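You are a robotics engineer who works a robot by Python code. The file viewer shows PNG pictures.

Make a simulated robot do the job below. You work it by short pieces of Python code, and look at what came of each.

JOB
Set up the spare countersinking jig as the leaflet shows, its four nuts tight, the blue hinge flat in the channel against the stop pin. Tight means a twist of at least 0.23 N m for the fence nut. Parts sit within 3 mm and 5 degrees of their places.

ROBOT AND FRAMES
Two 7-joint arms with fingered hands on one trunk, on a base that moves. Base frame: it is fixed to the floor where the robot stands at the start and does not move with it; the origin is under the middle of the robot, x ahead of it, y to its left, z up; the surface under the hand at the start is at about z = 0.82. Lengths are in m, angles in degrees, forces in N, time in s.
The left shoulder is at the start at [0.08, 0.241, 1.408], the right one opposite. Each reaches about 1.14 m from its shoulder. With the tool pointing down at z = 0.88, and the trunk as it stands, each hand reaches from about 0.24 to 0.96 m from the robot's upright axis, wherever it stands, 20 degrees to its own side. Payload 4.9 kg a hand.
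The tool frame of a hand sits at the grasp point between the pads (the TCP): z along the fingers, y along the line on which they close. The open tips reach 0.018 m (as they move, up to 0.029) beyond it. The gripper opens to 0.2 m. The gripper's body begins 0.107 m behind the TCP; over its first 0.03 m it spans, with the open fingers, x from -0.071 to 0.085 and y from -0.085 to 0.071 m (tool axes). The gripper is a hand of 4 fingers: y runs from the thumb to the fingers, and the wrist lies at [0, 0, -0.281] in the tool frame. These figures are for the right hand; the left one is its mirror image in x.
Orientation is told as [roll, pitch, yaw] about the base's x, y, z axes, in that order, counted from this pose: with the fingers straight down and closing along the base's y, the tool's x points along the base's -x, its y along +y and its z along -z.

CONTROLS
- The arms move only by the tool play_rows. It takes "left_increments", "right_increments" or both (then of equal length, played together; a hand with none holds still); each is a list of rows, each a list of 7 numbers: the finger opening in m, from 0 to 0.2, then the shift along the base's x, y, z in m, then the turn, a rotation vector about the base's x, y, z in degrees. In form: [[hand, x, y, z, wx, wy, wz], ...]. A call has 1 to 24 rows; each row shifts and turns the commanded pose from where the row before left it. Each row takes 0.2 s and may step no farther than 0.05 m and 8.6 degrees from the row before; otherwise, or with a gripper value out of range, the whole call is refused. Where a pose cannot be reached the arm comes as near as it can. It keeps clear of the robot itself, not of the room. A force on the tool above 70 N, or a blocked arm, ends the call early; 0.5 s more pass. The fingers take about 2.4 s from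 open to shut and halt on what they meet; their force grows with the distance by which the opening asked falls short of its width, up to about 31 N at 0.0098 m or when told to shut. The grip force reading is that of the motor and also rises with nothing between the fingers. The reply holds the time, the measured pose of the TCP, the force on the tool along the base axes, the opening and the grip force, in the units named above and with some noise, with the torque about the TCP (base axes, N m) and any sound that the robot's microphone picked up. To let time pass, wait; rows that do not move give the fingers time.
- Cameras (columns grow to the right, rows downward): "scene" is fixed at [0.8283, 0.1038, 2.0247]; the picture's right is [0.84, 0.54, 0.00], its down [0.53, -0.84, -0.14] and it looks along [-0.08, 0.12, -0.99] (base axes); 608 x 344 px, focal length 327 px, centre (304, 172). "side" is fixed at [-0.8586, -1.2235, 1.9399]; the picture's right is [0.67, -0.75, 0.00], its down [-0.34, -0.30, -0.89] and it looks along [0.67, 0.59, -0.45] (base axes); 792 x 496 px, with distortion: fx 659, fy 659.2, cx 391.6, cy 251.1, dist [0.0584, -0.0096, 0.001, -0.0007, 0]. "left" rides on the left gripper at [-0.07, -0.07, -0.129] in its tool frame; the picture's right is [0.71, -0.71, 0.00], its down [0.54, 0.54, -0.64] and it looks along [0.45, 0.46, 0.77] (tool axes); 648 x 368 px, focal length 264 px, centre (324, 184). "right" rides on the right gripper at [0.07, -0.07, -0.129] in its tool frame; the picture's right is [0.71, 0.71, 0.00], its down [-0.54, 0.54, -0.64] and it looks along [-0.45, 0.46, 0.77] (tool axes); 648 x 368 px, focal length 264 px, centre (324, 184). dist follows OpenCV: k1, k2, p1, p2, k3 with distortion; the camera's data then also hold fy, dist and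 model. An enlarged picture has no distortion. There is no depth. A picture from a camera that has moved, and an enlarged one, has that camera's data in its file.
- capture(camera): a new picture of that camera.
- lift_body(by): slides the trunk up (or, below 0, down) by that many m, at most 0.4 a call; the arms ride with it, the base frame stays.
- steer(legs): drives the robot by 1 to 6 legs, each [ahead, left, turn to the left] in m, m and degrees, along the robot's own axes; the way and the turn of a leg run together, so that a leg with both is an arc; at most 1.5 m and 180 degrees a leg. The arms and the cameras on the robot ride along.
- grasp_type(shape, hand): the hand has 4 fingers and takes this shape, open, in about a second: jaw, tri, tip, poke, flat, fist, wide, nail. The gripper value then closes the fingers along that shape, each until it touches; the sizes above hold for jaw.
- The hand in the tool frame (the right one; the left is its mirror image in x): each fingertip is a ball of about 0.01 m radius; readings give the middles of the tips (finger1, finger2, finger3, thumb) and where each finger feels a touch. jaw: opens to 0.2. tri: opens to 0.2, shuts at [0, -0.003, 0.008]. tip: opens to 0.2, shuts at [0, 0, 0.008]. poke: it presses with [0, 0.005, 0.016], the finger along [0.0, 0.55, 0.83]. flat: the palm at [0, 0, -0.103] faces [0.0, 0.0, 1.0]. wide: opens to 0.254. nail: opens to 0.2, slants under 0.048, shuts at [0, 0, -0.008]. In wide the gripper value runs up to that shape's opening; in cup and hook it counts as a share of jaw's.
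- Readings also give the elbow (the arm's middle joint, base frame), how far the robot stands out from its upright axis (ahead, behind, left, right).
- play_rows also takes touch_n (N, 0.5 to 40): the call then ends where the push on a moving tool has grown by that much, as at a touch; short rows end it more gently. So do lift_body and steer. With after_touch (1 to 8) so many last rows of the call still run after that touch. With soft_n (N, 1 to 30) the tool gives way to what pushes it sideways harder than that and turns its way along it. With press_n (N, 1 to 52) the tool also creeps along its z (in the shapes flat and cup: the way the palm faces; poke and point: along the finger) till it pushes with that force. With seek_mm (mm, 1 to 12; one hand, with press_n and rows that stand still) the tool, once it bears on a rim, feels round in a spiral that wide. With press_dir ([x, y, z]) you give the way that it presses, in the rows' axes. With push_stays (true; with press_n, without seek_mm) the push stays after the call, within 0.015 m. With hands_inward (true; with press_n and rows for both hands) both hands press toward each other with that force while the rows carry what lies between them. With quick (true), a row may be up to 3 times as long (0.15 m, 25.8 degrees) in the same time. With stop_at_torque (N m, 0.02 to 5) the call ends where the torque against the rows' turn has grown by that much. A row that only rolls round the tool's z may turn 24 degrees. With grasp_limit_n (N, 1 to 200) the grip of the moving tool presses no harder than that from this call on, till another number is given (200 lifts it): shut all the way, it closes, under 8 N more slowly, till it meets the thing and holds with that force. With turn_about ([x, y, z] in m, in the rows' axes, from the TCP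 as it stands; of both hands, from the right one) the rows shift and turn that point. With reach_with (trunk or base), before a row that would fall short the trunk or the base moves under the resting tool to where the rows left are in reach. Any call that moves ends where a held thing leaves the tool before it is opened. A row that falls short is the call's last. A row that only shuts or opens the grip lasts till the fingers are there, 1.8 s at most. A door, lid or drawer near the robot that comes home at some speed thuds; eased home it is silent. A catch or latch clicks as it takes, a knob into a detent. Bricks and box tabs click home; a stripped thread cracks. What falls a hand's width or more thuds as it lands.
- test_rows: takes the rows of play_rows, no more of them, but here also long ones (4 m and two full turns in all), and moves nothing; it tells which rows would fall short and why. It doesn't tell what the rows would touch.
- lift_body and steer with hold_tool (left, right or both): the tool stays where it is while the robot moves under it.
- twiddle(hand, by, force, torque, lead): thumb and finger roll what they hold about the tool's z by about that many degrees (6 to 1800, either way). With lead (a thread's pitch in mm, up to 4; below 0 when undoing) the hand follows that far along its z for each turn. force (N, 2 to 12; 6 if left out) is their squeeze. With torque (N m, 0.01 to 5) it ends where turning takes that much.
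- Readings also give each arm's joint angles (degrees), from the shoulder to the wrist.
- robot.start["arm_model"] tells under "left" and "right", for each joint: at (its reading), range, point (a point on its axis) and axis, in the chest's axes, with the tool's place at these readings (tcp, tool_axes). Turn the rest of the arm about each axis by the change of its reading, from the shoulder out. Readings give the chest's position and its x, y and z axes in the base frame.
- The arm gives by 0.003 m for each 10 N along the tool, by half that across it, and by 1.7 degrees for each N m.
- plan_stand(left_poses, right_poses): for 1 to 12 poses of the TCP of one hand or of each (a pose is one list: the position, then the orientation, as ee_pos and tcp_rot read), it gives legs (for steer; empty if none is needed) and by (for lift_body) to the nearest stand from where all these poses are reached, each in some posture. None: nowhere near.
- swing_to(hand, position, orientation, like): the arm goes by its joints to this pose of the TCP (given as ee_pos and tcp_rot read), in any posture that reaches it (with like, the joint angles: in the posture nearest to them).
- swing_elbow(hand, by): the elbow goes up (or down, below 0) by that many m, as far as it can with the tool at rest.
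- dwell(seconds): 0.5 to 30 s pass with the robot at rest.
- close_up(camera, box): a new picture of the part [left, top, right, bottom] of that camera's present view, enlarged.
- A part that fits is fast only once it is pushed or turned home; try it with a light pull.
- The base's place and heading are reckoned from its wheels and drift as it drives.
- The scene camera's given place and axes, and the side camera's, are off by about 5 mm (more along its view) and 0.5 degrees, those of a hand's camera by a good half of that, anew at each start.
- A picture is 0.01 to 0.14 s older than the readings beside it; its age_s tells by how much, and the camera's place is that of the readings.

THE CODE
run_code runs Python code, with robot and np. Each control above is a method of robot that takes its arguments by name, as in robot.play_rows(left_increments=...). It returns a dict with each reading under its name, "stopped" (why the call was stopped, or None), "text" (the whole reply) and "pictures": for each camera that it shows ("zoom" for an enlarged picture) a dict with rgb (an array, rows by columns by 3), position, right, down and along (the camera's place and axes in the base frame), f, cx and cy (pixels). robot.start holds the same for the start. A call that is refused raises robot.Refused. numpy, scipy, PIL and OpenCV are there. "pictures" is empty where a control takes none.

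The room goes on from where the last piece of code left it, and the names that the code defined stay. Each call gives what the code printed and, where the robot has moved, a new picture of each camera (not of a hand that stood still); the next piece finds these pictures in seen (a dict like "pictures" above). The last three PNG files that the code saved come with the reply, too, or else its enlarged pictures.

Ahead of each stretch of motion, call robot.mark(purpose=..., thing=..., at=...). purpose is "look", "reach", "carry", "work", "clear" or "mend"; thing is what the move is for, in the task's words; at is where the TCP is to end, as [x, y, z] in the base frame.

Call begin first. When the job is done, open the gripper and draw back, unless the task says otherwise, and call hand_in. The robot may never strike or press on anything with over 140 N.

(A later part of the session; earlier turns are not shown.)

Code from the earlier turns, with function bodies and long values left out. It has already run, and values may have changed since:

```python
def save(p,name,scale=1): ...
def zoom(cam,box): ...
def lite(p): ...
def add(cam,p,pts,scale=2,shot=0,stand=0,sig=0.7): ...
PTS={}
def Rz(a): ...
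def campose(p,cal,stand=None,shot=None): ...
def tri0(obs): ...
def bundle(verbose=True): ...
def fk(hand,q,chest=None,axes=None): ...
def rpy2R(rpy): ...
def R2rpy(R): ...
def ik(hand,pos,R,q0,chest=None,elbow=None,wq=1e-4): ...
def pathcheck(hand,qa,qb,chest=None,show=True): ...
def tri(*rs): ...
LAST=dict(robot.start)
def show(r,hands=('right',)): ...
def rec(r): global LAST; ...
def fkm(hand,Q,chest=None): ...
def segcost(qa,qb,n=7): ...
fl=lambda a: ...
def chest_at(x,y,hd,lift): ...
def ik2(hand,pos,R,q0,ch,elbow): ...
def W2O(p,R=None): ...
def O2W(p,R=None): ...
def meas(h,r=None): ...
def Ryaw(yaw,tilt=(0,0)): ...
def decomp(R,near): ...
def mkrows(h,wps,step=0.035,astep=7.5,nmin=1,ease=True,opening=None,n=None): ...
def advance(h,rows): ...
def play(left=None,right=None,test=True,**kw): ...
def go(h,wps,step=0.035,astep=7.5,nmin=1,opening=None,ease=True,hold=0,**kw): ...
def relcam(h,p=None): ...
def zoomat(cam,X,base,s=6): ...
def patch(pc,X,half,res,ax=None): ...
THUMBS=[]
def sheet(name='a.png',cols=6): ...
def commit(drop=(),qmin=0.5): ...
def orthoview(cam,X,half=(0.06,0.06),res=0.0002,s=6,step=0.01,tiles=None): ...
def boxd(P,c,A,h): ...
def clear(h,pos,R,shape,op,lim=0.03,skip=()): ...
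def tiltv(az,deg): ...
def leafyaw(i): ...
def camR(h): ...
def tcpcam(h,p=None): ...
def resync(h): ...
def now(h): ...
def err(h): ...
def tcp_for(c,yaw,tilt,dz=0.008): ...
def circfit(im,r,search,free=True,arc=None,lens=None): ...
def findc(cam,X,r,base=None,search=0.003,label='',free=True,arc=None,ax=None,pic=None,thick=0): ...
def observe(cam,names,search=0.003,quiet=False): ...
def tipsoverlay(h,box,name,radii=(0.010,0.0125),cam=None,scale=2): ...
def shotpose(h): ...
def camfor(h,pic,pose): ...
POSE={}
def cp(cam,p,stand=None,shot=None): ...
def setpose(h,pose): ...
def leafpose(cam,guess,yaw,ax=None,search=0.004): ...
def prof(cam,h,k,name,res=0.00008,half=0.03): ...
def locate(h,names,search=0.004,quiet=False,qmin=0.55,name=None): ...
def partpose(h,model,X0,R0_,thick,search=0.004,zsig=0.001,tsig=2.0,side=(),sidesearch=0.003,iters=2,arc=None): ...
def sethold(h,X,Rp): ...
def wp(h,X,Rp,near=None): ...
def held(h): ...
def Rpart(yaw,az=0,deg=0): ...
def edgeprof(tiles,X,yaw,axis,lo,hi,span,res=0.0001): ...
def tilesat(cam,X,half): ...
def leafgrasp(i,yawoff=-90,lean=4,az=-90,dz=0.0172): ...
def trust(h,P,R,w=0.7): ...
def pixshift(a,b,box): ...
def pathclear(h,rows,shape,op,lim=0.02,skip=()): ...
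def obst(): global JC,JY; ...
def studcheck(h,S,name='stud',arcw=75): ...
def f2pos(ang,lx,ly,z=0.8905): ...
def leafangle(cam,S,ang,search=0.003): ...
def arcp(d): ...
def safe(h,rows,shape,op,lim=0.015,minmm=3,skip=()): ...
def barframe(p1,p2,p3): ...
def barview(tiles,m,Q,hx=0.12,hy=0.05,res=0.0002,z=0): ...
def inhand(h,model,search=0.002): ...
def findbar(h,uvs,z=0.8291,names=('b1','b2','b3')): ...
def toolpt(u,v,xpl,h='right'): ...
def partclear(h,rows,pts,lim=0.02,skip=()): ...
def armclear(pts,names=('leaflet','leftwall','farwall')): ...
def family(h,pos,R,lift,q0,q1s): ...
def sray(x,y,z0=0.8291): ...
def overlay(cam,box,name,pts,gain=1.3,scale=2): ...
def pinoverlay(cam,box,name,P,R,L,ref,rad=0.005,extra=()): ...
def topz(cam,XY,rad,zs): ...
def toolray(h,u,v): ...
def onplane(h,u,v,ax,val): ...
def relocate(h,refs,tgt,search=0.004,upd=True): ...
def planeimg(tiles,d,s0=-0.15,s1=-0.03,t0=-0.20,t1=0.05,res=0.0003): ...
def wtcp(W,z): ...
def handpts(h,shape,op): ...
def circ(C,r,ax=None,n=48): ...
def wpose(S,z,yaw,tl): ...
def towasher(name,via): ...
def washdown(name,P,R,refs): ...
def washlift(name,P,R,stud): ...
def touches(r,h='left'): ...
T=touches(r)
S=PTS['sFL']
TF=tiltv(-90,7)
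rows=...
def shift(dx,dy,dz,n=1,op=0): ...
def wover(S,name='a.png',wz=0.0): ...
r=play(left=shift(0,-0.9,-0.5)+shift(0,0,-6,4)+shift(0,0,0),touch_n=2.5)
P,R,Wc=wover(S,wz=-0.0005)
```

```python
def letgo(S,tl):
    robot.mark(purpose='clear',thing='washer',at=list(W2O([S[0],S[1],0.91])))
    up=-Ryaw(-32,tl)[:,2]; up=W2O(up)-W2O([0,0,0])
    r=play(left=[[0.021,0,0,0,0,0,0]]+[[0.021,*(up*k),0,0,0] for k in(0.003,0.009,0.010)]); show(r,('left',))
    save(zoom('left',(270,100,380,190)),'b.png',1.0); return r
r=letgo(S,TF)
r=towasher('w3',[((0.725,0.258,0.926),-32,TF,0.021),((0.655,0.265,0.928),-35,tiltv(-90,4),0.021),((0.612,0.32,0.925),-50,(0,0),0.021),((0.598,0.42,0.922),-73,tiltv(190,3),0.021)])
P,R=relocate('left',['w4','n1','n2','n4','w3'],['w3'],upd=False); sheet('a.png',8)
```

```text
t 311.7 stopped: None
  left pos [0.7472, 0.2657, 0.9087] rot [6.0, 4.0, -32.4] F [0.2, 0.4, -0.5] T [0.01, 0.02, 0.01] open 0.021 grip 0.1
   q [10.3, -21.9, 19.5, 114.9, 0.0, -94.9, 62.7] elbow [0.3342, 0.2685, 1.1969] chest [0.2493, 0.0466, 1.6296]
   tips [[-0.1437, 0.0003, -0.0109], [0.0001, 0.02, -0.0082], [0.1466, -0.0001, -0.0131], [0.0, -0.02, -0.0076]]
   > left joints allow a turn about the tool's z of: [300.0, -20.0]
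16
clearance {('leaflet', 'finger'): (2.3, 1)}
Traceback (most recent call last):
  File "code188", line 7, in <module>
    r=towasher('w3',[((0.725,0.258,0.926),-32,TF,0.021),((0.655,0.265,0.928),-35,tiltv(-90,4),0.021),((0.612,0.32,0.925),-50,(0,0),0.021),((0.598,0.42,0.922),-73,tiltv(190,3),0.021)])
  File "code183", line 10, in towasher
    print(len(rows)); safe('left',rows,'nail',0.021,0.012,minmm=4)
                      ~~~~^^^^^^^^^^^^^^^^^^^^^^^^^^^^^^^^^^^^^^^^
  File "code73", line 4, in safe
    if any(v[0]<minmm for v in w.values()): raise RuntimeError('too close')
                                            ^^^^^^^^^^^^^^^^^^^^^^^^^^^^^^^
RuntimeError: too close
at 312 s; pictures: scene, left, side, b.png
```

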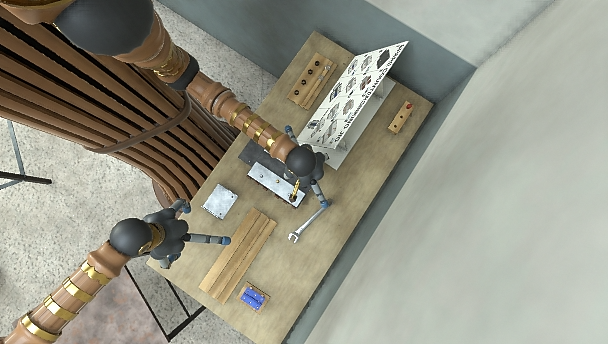

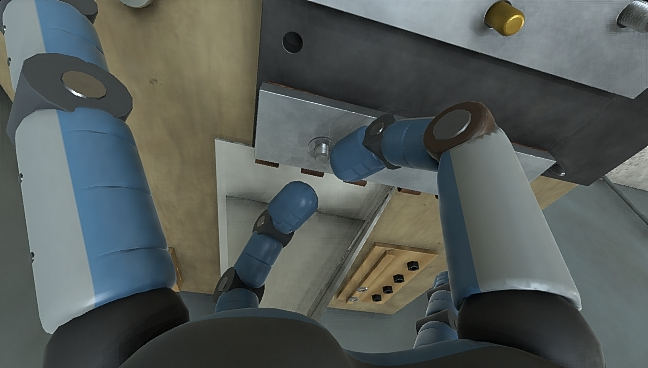

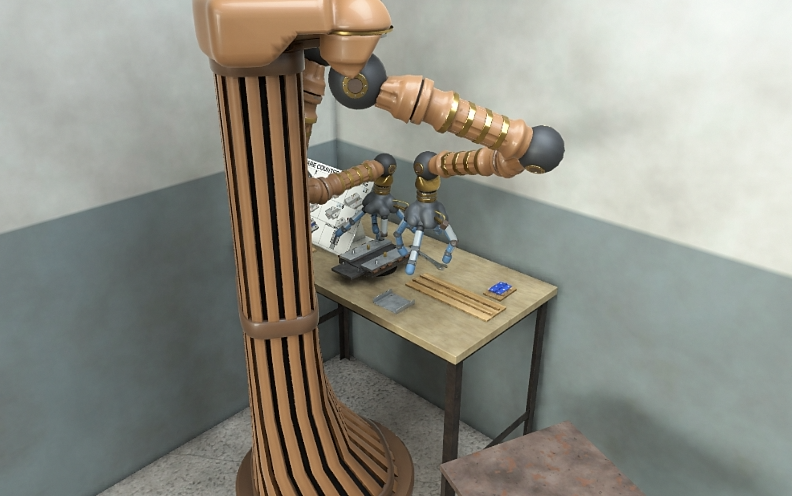

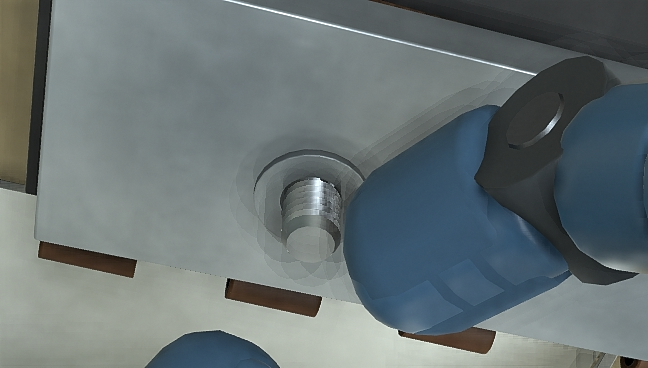

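```python
r=towasher('w3',[((0.732,0.246,0.922),-32,TF,0.021),((0.655,0.250,0.926),-35,tiltv(-90,4),0.021),((0.608,0.315,0.925),-50,(0,0),0.021),((0.596,0.42,0.922),-73,tiltv(190,3),0.021)])
P,R=relocate('left',['w4','n1','n2','n4','w3'],['w3'],upd=False); sheet('a.png',8)
```

```text
16
clearance {('leaflet', 'finger'): (9.7, 15)}
t 315.3 stopped: None
  left pos [0.6046, 0.603, 0.8476] rot [4.8, 0.2, -80.5] F [0.1, 0.0, -1.0] T [0.01, 0.02, -0.02] open 0.0214 grip 0.0
   q [-12.0, -50.4, 54.4, 93.1, 44.0, -60.7, -7.9] elbow [0.2391, 0.4624, 1.3267] chest [0.2482, 0.0487, 1.63]
   tips [[-0.1437, 0.0003, -0.0109], [0.0001, 0.02, -0.0082], [0.1466, -0.0001, -0.0131], [0.0, -0.02, -0.0076]]
   > left joints allow a turn about the tool's z of: [180.0, -230.0]
locate [('w4', 0.96), ('n2', 0.83), ('n4', 0.82), ('w3', 0.82)] P [0.5971 0.6029 0.8479] -cmd [-0.25 -1.21 -0.07] shot [-0.17 -1.55  0.82] sd [0.26 0.25 0.31] res [-0.8  0.1  5.9 -1.5 -1.6  0.3 -0.1  0.9]
left w3 d mm [-0.09 -0.13] r 5.34 q 0.82
at 315 s; pictures: scene, left, side, a.png
```

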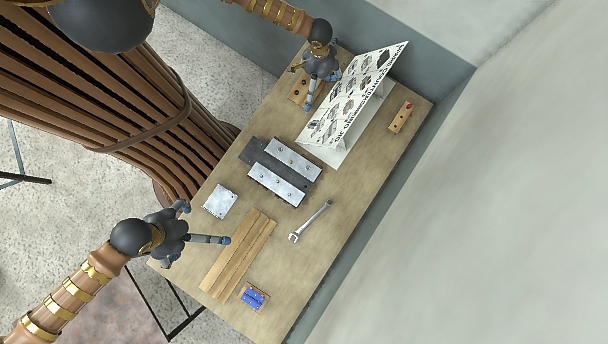

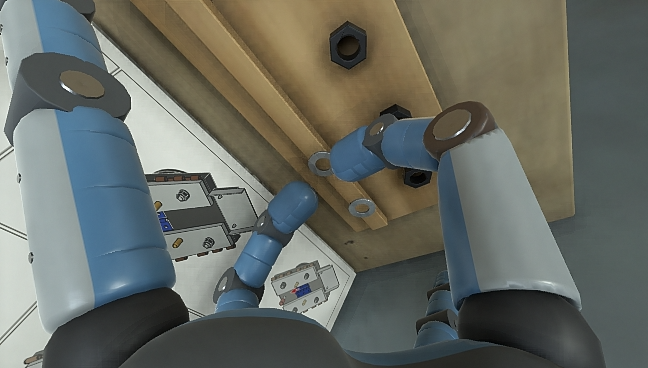

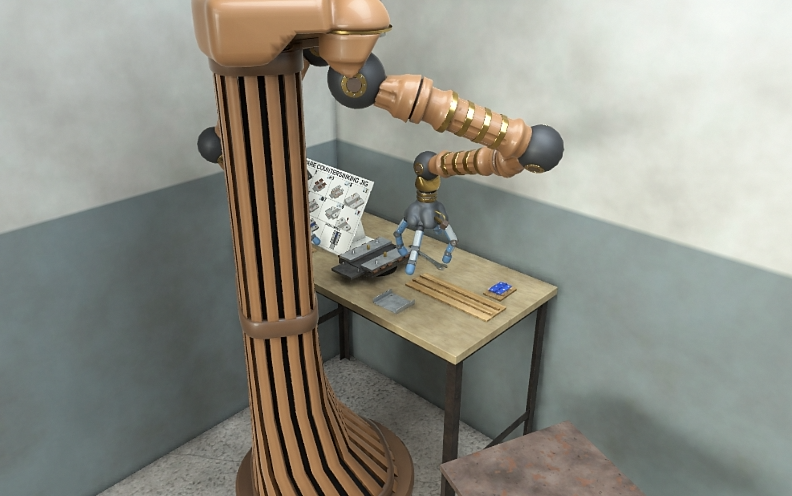

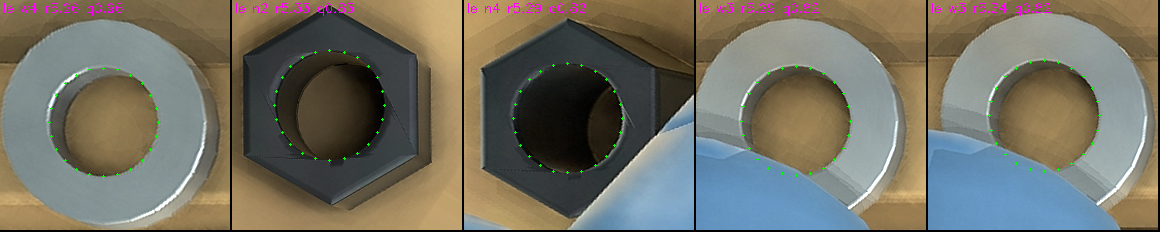

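```python
P,R=relocate('left',['w4','n4','w3'],['n2']); THUMBS.clear()
P,R=washdown('w3',P,R,['w4','n2','n4','w3'])
```

```text
locate [('w4', 0.93), ('n4', 0.82), ('w3', 0.81)] P [0.5975 0.6035 0.8474] -cmd [ 0.19 -0.66 -0.65] shot [ 0.46 -1.14  0.26] sd [0.24 0.33 0.37] res [-0.5  0.2  0.3  0.1  0.  -0.3]
left n2 d mm [1.24 0.02] r 5.36 q 0.85
t 316.9 stopped: None
  left pos [0.6028, 0.6052, 0.8352] rot [5.0, 0.1, -80.6] F [0.1, 0.0, 1.1] T [-0.01, 0.05, 0.02] open 0.0211 grip 0.0
   q [-12.3, -49.7, 54.2, 91.1, 44.2, -59.2, -9.0] elbow [0.2453, 0.462, 1.3189] chest [0.2478, 0.0487, 1.63]
   tips [[-0.1437, 0.0003, -0.0109], [0.0001, 0.02, -0.0082], [0.1466, -0.0001, -0.0131], [0.0, -0.02, -0.0076]]
   > left_mean force: [0.33, 0.37, 0.76]
   > left_touch: [-, -, -, [-0.0002, -0.0472, -0.0052]]
   > right_mean force: [0.37, -0.1, 0.16]
   > left joints allow a turn about the tool's z of: [180.0, -230.0]
locate [('w4', 0.9), ('n2', 0.83), ('n4', 0.88), ('w3', 0.99)] P [0.5966 0.6041 0.8354] -cmd [-0.72 -0.01 -0.65] shot [ 0.77 -1.2   0.27] sd [0.18 0.19 0.26] res [ 0.2  0.4 -0.9  0.2  0.4 -0.4 -0.  -0.3]
left w3 d mm [0.03 0.06] r 5.32 q 1.0
[0.6207 0.4625 0.846 ]
[0.6155 0.6075 0.8453]
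[0.5701 0.7483 0.8487]
[0.5763 0.6006 0.8412]
washer in tool [-0.18  1.23 -1.39]
at 317 s; pictures: scene, left, side, a.png
```

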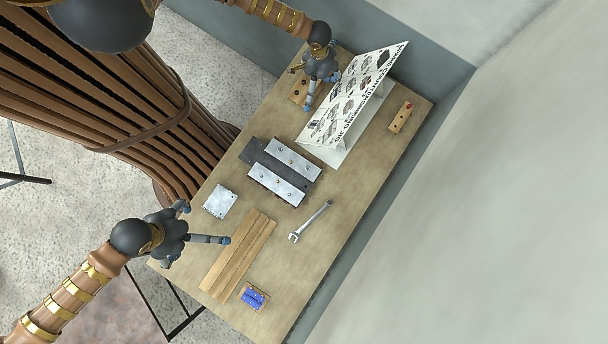

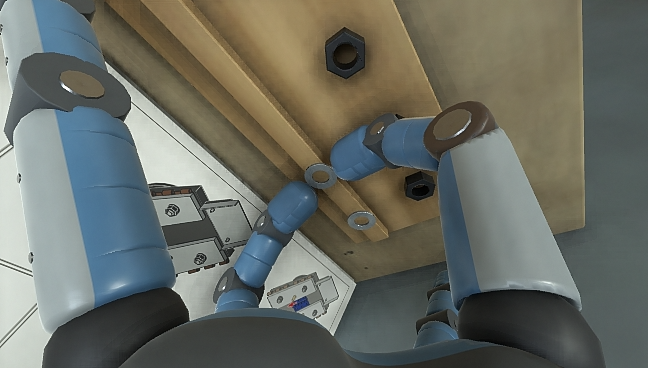

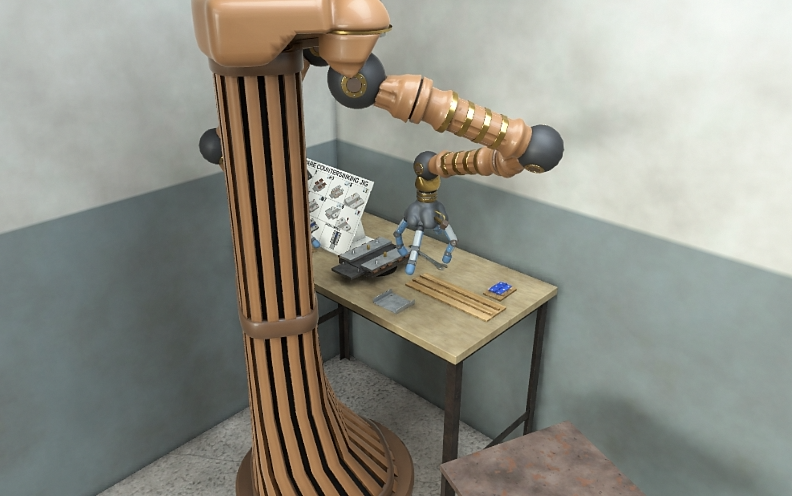

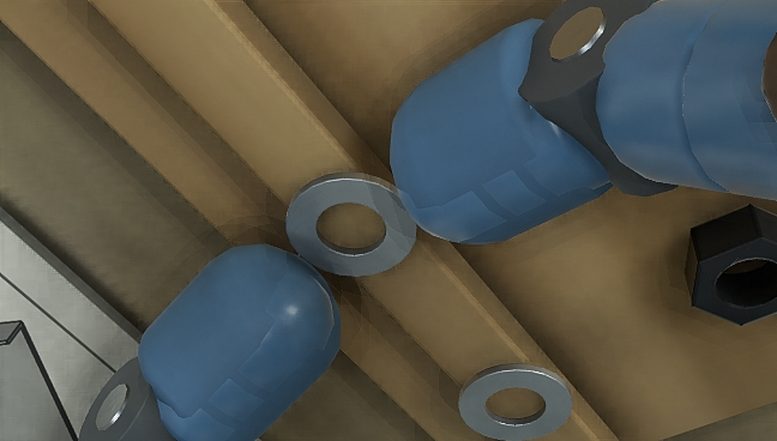

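```python
r=washlift('w3',P,R,'sFR'); T=touches(r); print(T)
assert T[1] is not None and T[3] is not None
S=PTS['sFR']; Z0=(0,0)
rows=mkrows('left',[((0.594,0.56,0.912),-80,tiltv(190,4),0),((0.602,0.37,0.932),-64,tiltv(200,2),0),((0.635,0.25,0.935),-38,Z0,0),((S[0]-0.012,S[1]+0.008,0.928),-32,Z0,0),(wpose(S,0.899,-32,Z0),-32,Z0,0)],step=0.038,astep=7)
print(len(rows)); safe('left',rows,'nh',0.011,0.015,minmm=4)
r=play(left=rows+[[0,0,0,0,0,0,0]]); show(r,('left',))
P,R,Wc=wover(S)
```

```text
t 319.6 stopped: None
  left pos [0.6013, 0.6058, 0.8653] rot [5.1, 0.1, -80.6] F [-0.3, 0.9, 0.9] T [0.02, 0.0, 0.03] open 0.0119 grip 5.2
   q [-11.0, -51.8, 54.6, 95.9, 44.7, -61.9, -7.8] elbow [0.2304, 0.4645, 1.3352] chest [0.2478, 0.0487, 1.63]
   tips [[-0.1316, -0.0001, -0.0024], [0.0002, 0.0153, -0.0077], [0.1206, 0.0, 0.0026], [-0.0002, -0.0157, -0.0079]]
   > left_touch: [-, [-0.0015, 0.0098, 0.0002], -, [0.0011, -0.0091, 0.0005]]
   > left joints allow a turn about the tool's z of: [180.0, -230.0]
[None, [-0.0015, 0.0098, 0.0002], None, [0.0011, -0.0091, 0.0005]]
16
clearance {('sFR', 'tip'): (6.1, 15), ('leaves', 'idle'): (6.5, 15)}
t 323.4 stopped: None
  left pos [0.7407, 0.155, 0.8993] rot [0.0, -0.1, -32.6] F [-0.4, 0.0, -0.5] T [0.03, -0.01, 0.01] open 0.0115 grip 5.0
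   q [8.1, -21.0, 11.0, 114.3, 4.0, -93.4, 73.0] elbow [0.3403, 0.2638, 1.1969] chest [0.2494, 0.046, 1.63]
   tips [[-0.1316, -0.0001, -0.0024], [0.0002, 0.0153, -0.0077], [0.1206, 0.0, 0.0026], [-0.0002, -0.0157, -0.0079]]
   > left_touch: [-, [-0.0009, 0.0096, -0.0003], -, [0.0012, -0.0093, 0.0006]]
   > left joints allow a turn about the tool's z of: [320.0, -40.0]
P [0.7396 0.1558 0.8993] washer [0.7391 0.1562 0.8993] in hand [0.56 0.07 0.  ] q 0.69 washer-stud mm [-0.95  1.49  8.99]
at 323 s; pictures: scene, left, side, a.png
```

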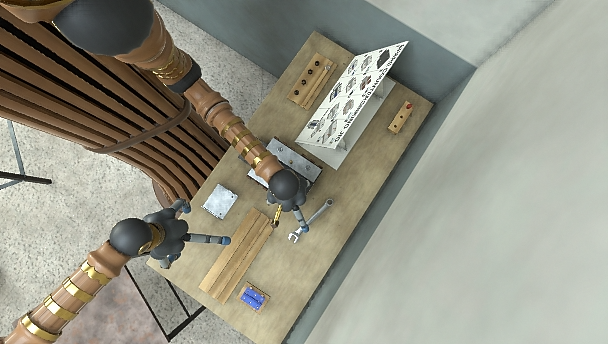

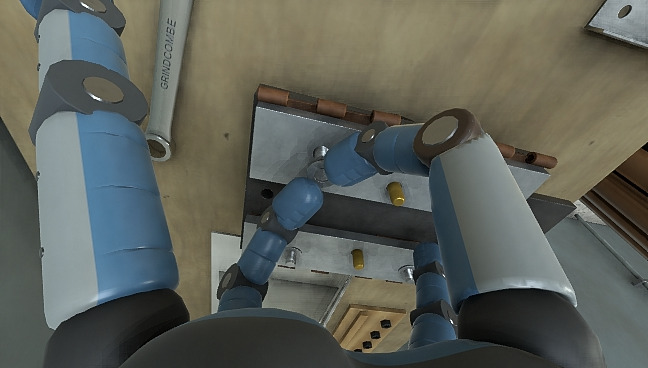

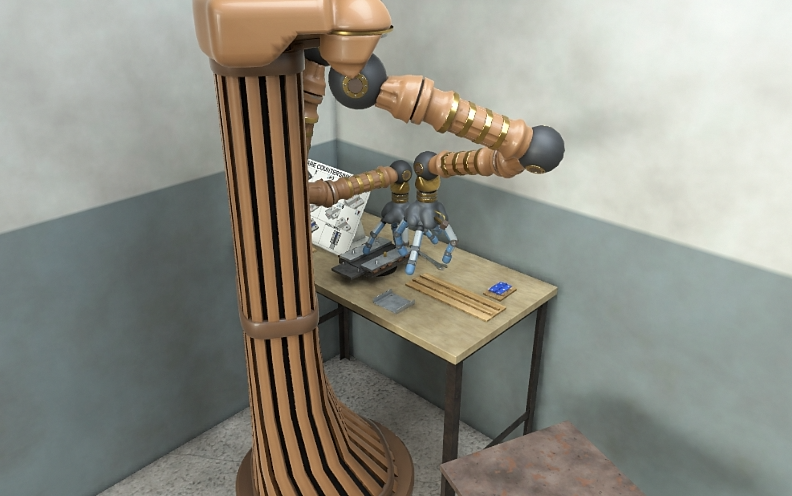

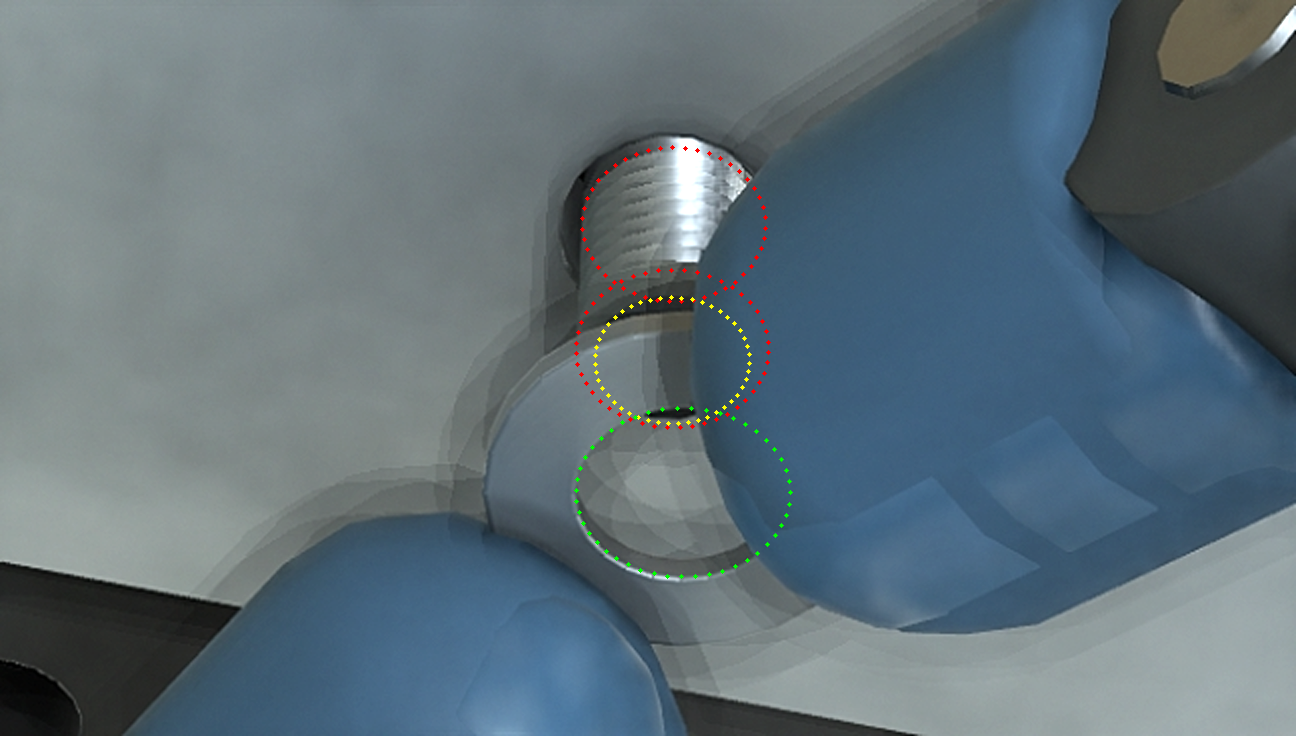

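```python
r=play(left=shift(0.8,-1.7,-5.8,3)+shift(0,0,0),touch_n=2.5); show(r,('left',))
P,R,Wc=wover(S)
```

```text
t 324.3 stopped: None
  left pos [0.7422, 0.1515, 0.8939] rot [0.0, -0.1, -32.6] F [-0.5, 0.7, 0.9] T [0.02, -0.01, 0.01] open 0.0115 grip 5.1
   q [8.1, -20.8, 10.8, 113.3, 3.9, -92.5, 73.2] elbow [0.3407, 0.2629, 1.1983] chest [0.2496, 0.0458, 1.63]
   tips [[-0.1316, -0.0001, -0.0024], [0.0002, 0.0153, -0.0077], [0.1206, 0.0, 0.0026], [-0.0002, -0.0157, -0.0079]]
   > left_touch: [-, [-0.0014, 0.0091, 0.0003], -, [0.0002, -0.0095, -0.0002]]
   > left joints allow a turn about the tool's z of: [320.0, -40.0]
P [0.7397 0.1542 0.8934] washer [0.7393 0.1546 0.8934] in hand [ 0.57  0.07 -0.  ] q 0.68 washer-stud mm [-0.81 -0.09  3.11]
at 324 s; pictures: scene, left, side, a.png
```

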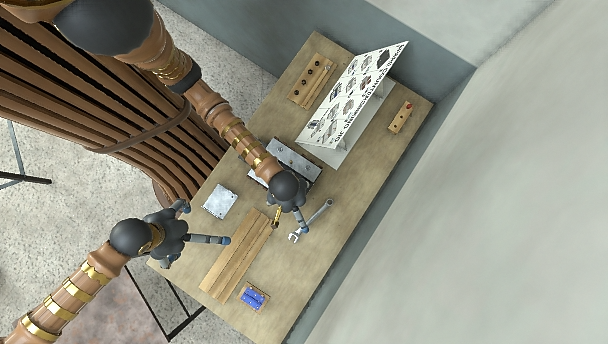

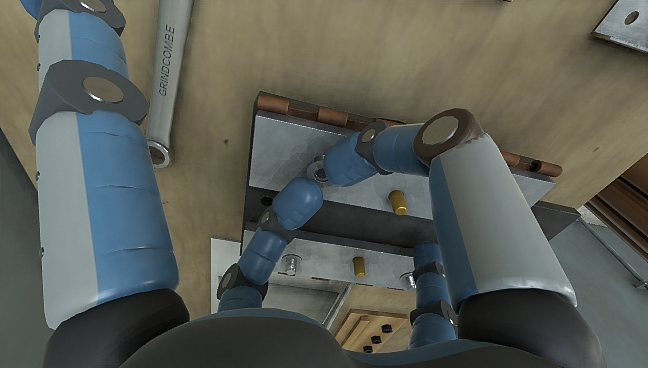

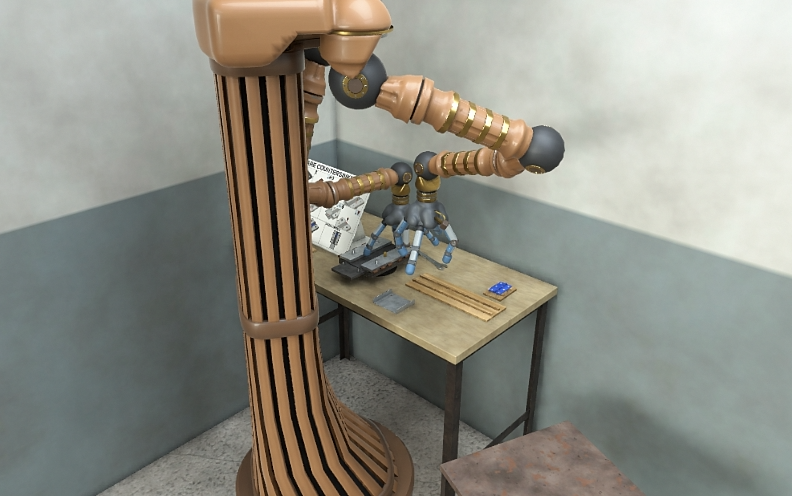

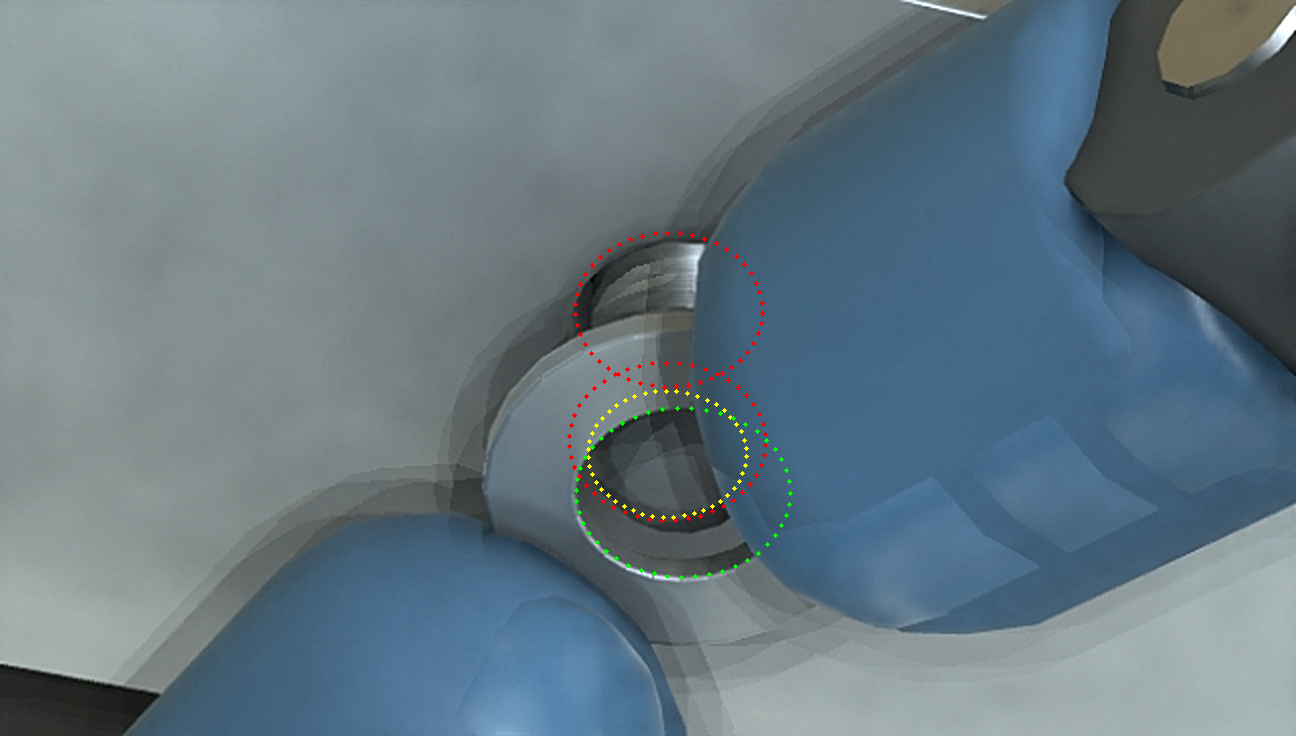

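```python
r=play(left=shift(0,0.4,-0.5)+shift(0,0,-6,4)+shift(0,0,0),touch_n=2.5); show(r,('left',))
P,R,Wc=wover(S)
```

```text
t 325.8 stopped: stopped in row 5 (left hand): the force on the tool changed by as much as was asked; the commanded pose now lies on the row's line, as far along as the tool got
  left pos [0.7419, 0.1521, 0.8913] rot [0.0, -0.1, -32.6] F [-0.9, 2.2, -0.9] T [0.03, 0.03, 0.0] open 0.0114 grip 5.1
   q [8.1, -20.8, 10.8, 112.8, 3.9, -92.1, 73.1] elbow [0.3407, 0.2629, 1.1983] chest [0.2495, 0.0462, 1.6299]
   tips [[-0.1316, -0.0001, -0.0024], [0.0002, 0.0153, -0.0077], [0.1206, 0.0, 0.0026], [0.0002, -0.0136, -0.0075]]
   > left_touch: [-, [0.0005, 0.0098, -0.0007], -, [0.0003, -0.0085, 0.0002]]
   > left joints allow a turn about the tool's z of: [320.0, -30.0]
   > stopped in row 5 (left hand): the force on the tool changed by as much as was asked; the commanded pose now lies on the row's line, as far along as the tool got
P [0.7397 0.1532 0.8902] washer [0.7392 0.1539 0.8902] in hand [0.77 0.27 0.  ] q 0.72 washer-stud mm [-0.9  -0.79 -0.12]
at 326 s; pictures: scene, left, side, a.png
```

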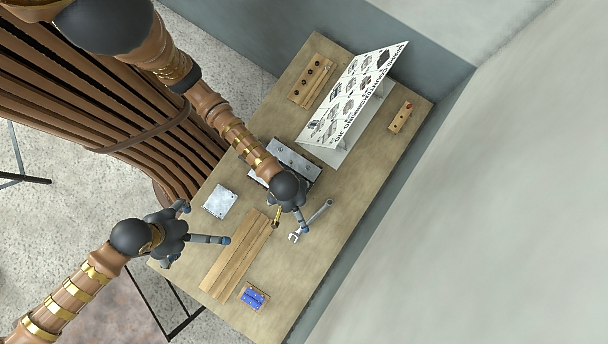

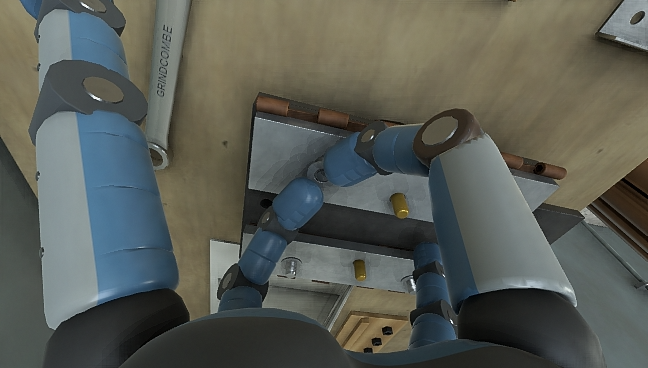

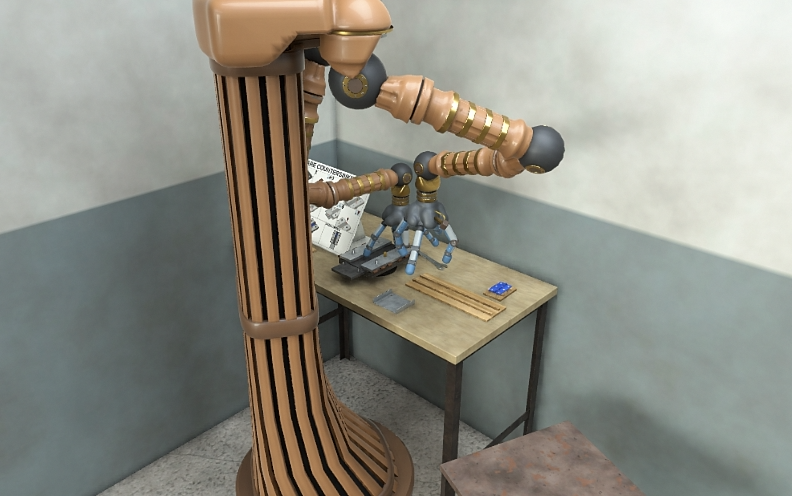

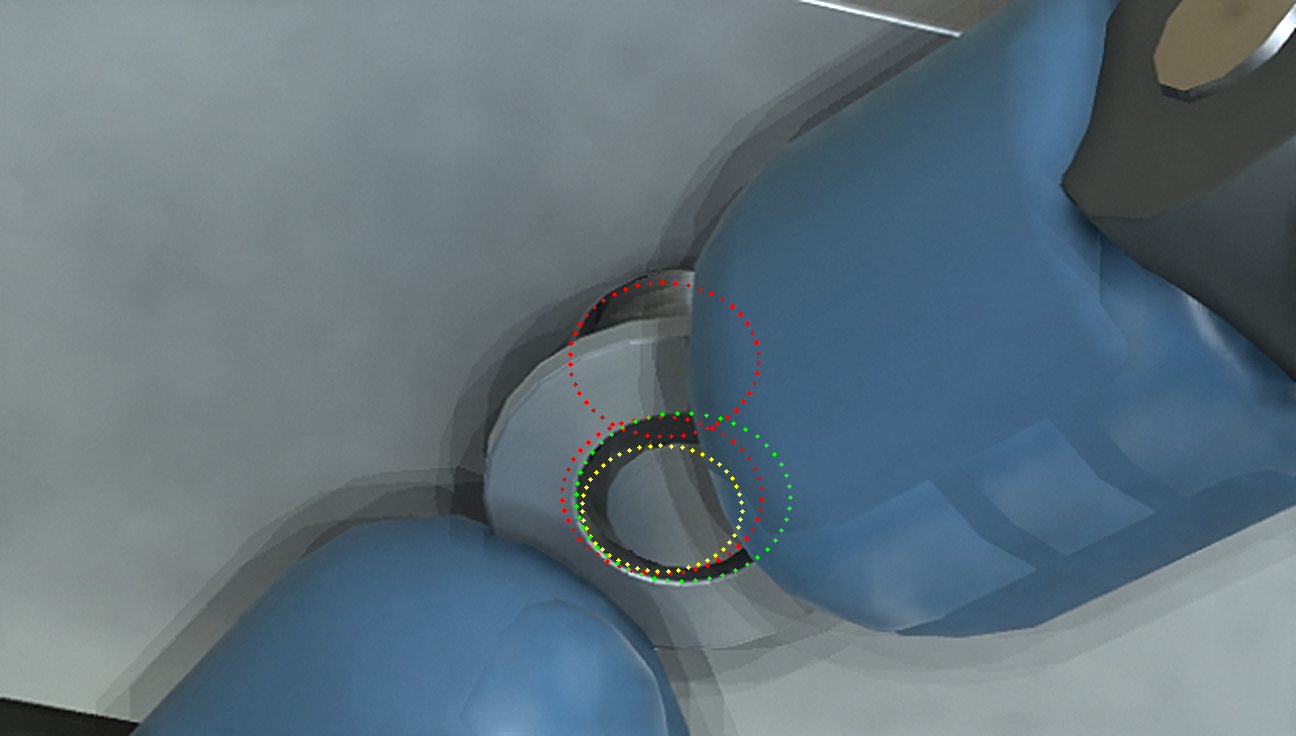

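```python
r=play(left=shift(0,0.5,-1.2)+shift(0,0,-1.0))
r=letgo(S,Z0)
FI=np.array([0.1462,0,-0.013]); TD=tiltv(90,5); YDG=-94
def dragpose(y,dz): return np.array([PTS['w4'][0],y,0.8453+dz])-Ryaw(YDG,TD)@FI
print(dragpose(0.6541,0),clear('left',dragpose(0.6541,0),Ryaw(YDG,TD),'nail',0.021,0.012),clear('left',dragpose(0.59,0),Ryaw(YDG,TD),'nail',0.021,0.012))
robot.mark(purpose='reach',thing='washer',at=list(W2O(dragpose(0.6541,0))))
H=dragpose(0.6541,0.009)
rows=mkrows('left',[((0.715,0.175,0.924),-33,Z0,0.021),((0.625,0.26,0.926),-46,Z0,0.021),((0.59,0.39,0.922),-76,tiltv(90,1),0.021),((H[0],H[1]-0.015,0.895),YDG+1,tiltv(90,4),0.021),(H,YDG,TD,0.021)],step=0.038,astep=7.5)
print(len(rows)); safe('left',rows,'nail',0.021,0.012,minmm=4)
r=play(left=rows+[[0.021,0,0,0,0,0,0]]); show(r,('left',))
P,R=relocate('left',['w4','n1','n2','n3'],['n3','w4'],upd=False); sheet('a.png',8)
print('ball',P+R@np.array(r['left_fingertips'][2]))
```

```text
t 328.6 stopped: None
  left pos [0.7424, 0.1517, 0.9101] rot [0.0, -0.2, -32.6] F [-0.4, -0.7, 0.0] T [0.02, 0.01, 0.02] open 0.022 grip 0.1
   q [8.3, -21.0, 10.8, 115.8, 3.9, -94.8, 73.1] elbow [0.3371, 0.2632, 1.1974] chest [0.2496, 0.0459, 1.63]
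   tips [[-0.146, 0.0003, -0.0128], [0.0004, 0.0201, -0.0076], [0.1434, 0.0005, -0.0101], [-0.0003, -0.0202, -0.0079]]
   > left joints allow a turn about the tool's z of: [320.0, -30.0]
[0.5875 0.5077 0.8451] [('wrail', 'idle', -2.5), ('wboard', 'idle', 5.7), ('leaflet', 'finger', 6.3), ('wrail', 'tip', 6.4)] [('barL', 'idle', -11.2), ('leaves', 'idle', -11.0), ('jig', 'idle', -7.5), ('wrail', 'idle', -2.5), ('leaflet', 'finger', 4.8), ('wboard', 'idle', 5.7)]
14
clearance {('wrail', 'idle'): (6.5, 13), ('leaflet', 'finger'): (10.7, 13)}
t 332.0 stopped: None
  left pos [0.5941, 0.508, 0.854] rot [0.6, -4.7, -94.7] F [-0.5, 0.4, -0.2] T [0.01, -0.03, 0.03] open 0.022 grip 0.1
   q [-9.9, -50.5, 48.0, 101.2, 43.5, -68.0, -15.0] elbow [0.2301, 0.451, 1.3225] chest [0.2483, 0.049, 1.6282]
   tips [[-0.1457, -0.0009, -0.014], [0.0004, 0.0201, -0.0076], [0.1434, 0.0005, -0.0101], [-0.0003, -0.0202, -0.0079]]
   > left joints allow a turn about the tool's z of: [170.0, -90.0]
locate [('w4', 0.65), ('n1', 0.85)] P [0.5888 0.5073 0.8542] -cmd [ 1.26 -0.41  0.09] shot [ 0.69 -1.1   0.45] sd [0.22 0.23 0.36] res [-0.5  0.4  0.3 -0.4]
left n3 d mm [-3.98  1.66] r 5.19 q 0.36
left w4 d mm [-0.12 -0.04] r 5.24 q 0.68
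ball [0.5997 0.6506 0.8523]
at 332 s; pictures: scene, left, side, b.png, a.png
```

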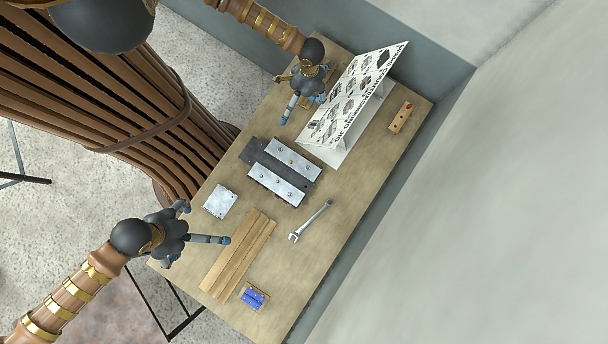

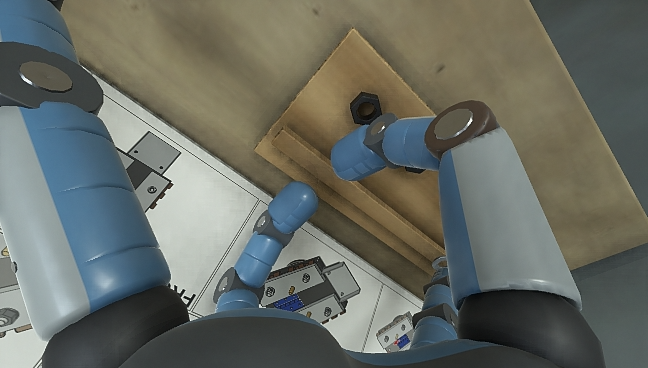

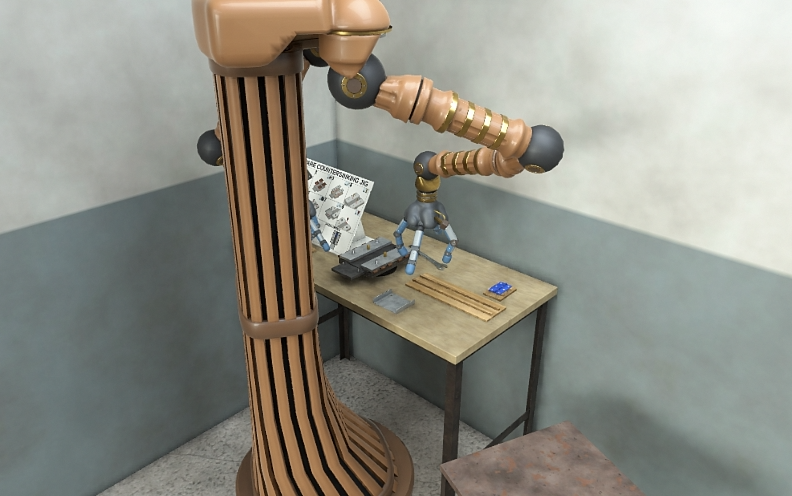

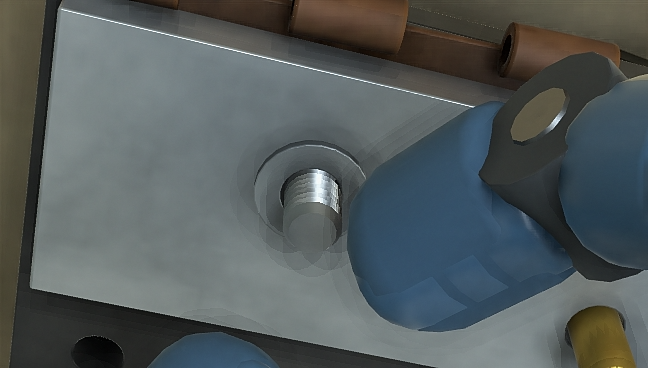

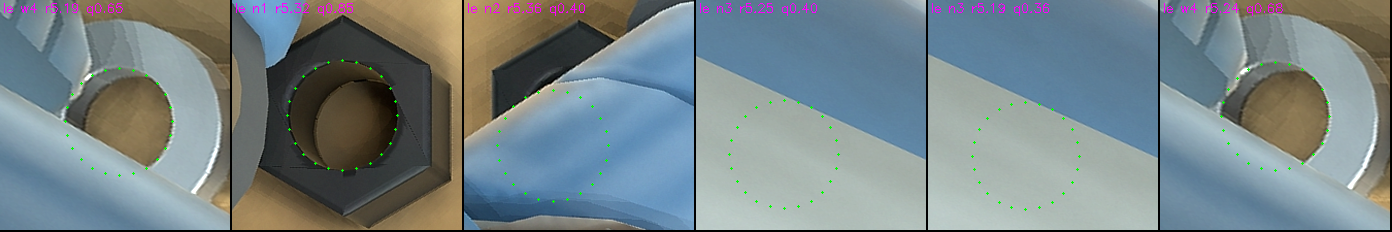

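```python
FI=np.array(r['left_fingertips'][2]); TD=tiltv(90,10)
for y in(0.6541,0.62,0.59): print(y,dragpose(y,0),clear('left',dragpose(y,0),Ryaw(YDG,TD),'nail',0.021,0.012))
trust('left',P,R,0.8)
rows=mkrows('left',[(dragpose(0.6541,0.004),YDG,TD,0.021)],n=3)
r=play(left=rows+[[0.021,0,0,0,0,0,0]]); show(r,('left',))
P,R=relocate('left',['w4','n1','n2'],[],upd=False); sheet('b.png',8)
print('ball',P+R@np.array(r['left_fingertips'][2]), P)
save(zoom('left',(405,235,475,300)),'a.png',1.5)
```

```text
0.6541 [0.5872 0.5115 0.8602] [('wrail', 'idle', -0.1), ('wboard', 'idle', 8.1)]
0.62 [0.5872 0.4774 0.8602] [('wrail', 'idle', -0.1), ('wboard', 'idle', 8.1)]
0.59 [0.5872 0.4474 0.8602] [('wrail', 'idle', -0.1), ('wboard', 'idle', 8.1), ('barL', 'idle', 9.0), ('leaves', 'idle', 11.4)]
t 333.1 stopped: None
  left pos [0.593, 0.5116, 0.8649] rot [0.5, -10.1, -94.6] F [-0.3, 0.6, 0.5] T [0.02, 0.02, 0.0] open 0.022 grip 0.1
   q [-11.5, -51.3, 51.2, 99.2, 51.6, -70.0, -19.5] elbow [0.2355, 0.4632, 1.3301] chest [0.2484, 0.049, 1.6282]
   tips [[-0.1457, -0.0009, -0.014], [0.0004, 0.0201, -0.0076], [0.1434, 0.0005, -0.0101], [-0.0003, -0.0202, -0.0079]]
   > left joints allow a turn about the tool's z of: [160.0, -230.0]
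locate [('w4', 0.62), ('n1', 0.83)] P [0.5868 0.5109 0.8648] -cmd [-0.41 -0.57  0.62] shot [-0.79 -0.61  0.33] sd [0.23 0.23 0.35] res [-0.4  0.4  0.4 -0.5]
ball [0.5976 0.6535 0.8497] [0.5868 0.5109 0.8648]
at 333 s; pictures: scene, left, side, b.png, a.png
```

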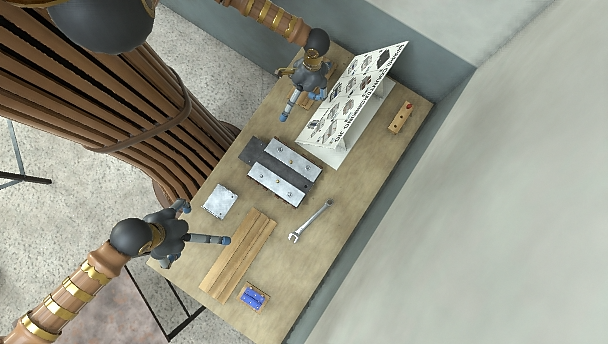

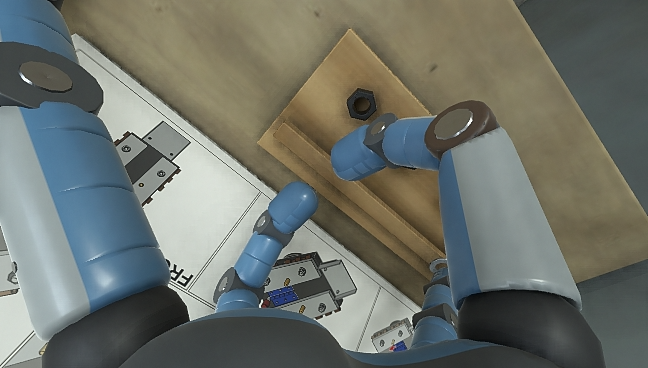

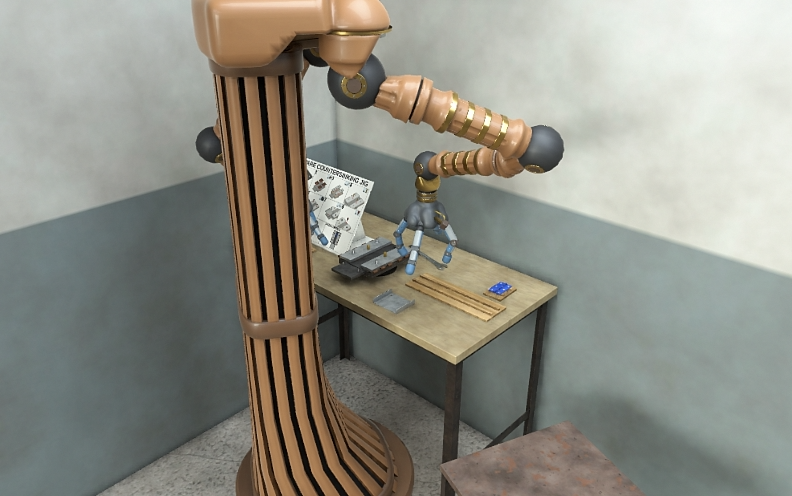

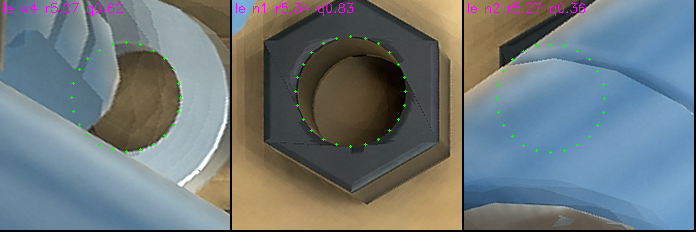

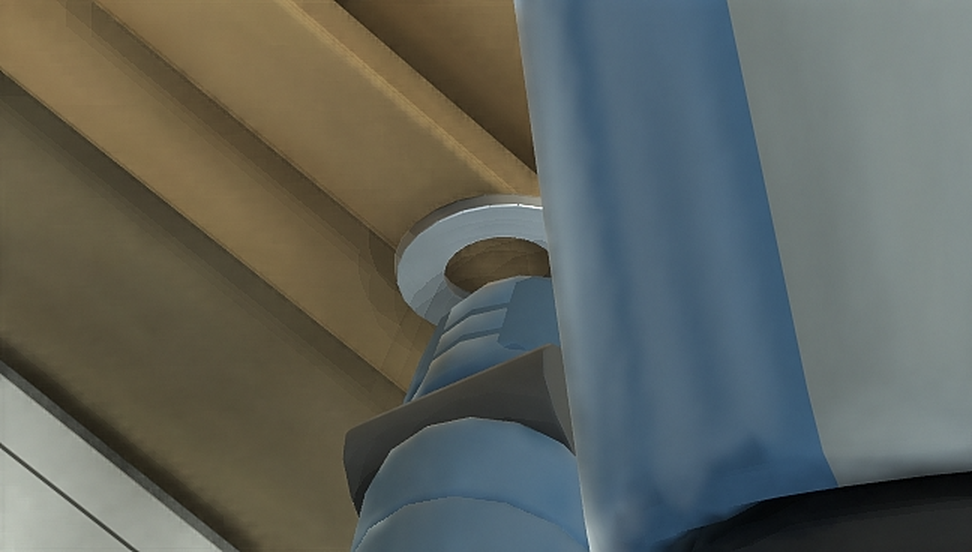

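```python
r=play(left=shift(0,0.3,-3,2,0.021)+shift(0,0,-5,5,0.021),touch_n=1.8); show(r,('left',))
P,R=relocate('left',['n1'],[],upd=False); THUMBS.clear()
print('ball',P+R@np.array(r['left_fingertips'][2]), P)
save(zoom('left',(405,235,475,300)),'a.png',1.5)
```

```text
t 335.0 stopped: stopped in row 7 (left hand): the force on the tool changed by as much as was asked; the commanded pose now lies on the row's line, as far along as the tool got
  left pos [0.5939, 0.5141, 0.8592] rot [0.6, -9.7, -94.6] F [0.3, -0.3, 1.3] T [0.12, 0.0, 0.03] open 0.022 grip 0.1
   q [-11.7, -50.9, 51.2, 98.3, 51.3, -69.4, -19.8] elbow [0.2391, 0.4633, 1.326] chest [0.2483, 0.0491, 1.6282]
   tips [[-0.1457, -0.0009, -0.014], [0.0004, 0.0201, -0.0076], [0.1434, 0.0005, -0.0101], [-0.0003, -0.0202, -0.0079]]
   > left_touch: [-, -, [0.1488, 0.0, -0.0037], -]
   > left joints allow a turn about the tool's z of: [160.0, -230.0]
   > stopped in row 7 (left hand): the force on the tool changed by as much as was asked; the commanded pose now lies on the row's line, as far along as the tool got
locate [('n1', 0.78)] P [0.5874 0.5127 0.8584] -cmd [ 0.16 -0.36  0.47] shot [ 0.3  -1.29 -0.15] sd [0.29 0.28 0.88] res [-0.2 -0.1]
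ball [0.598  0.6553 0.8437] [0.5874 0.5127 0.8584]
at 335 s; pictures: scene, left, side, a.png
```

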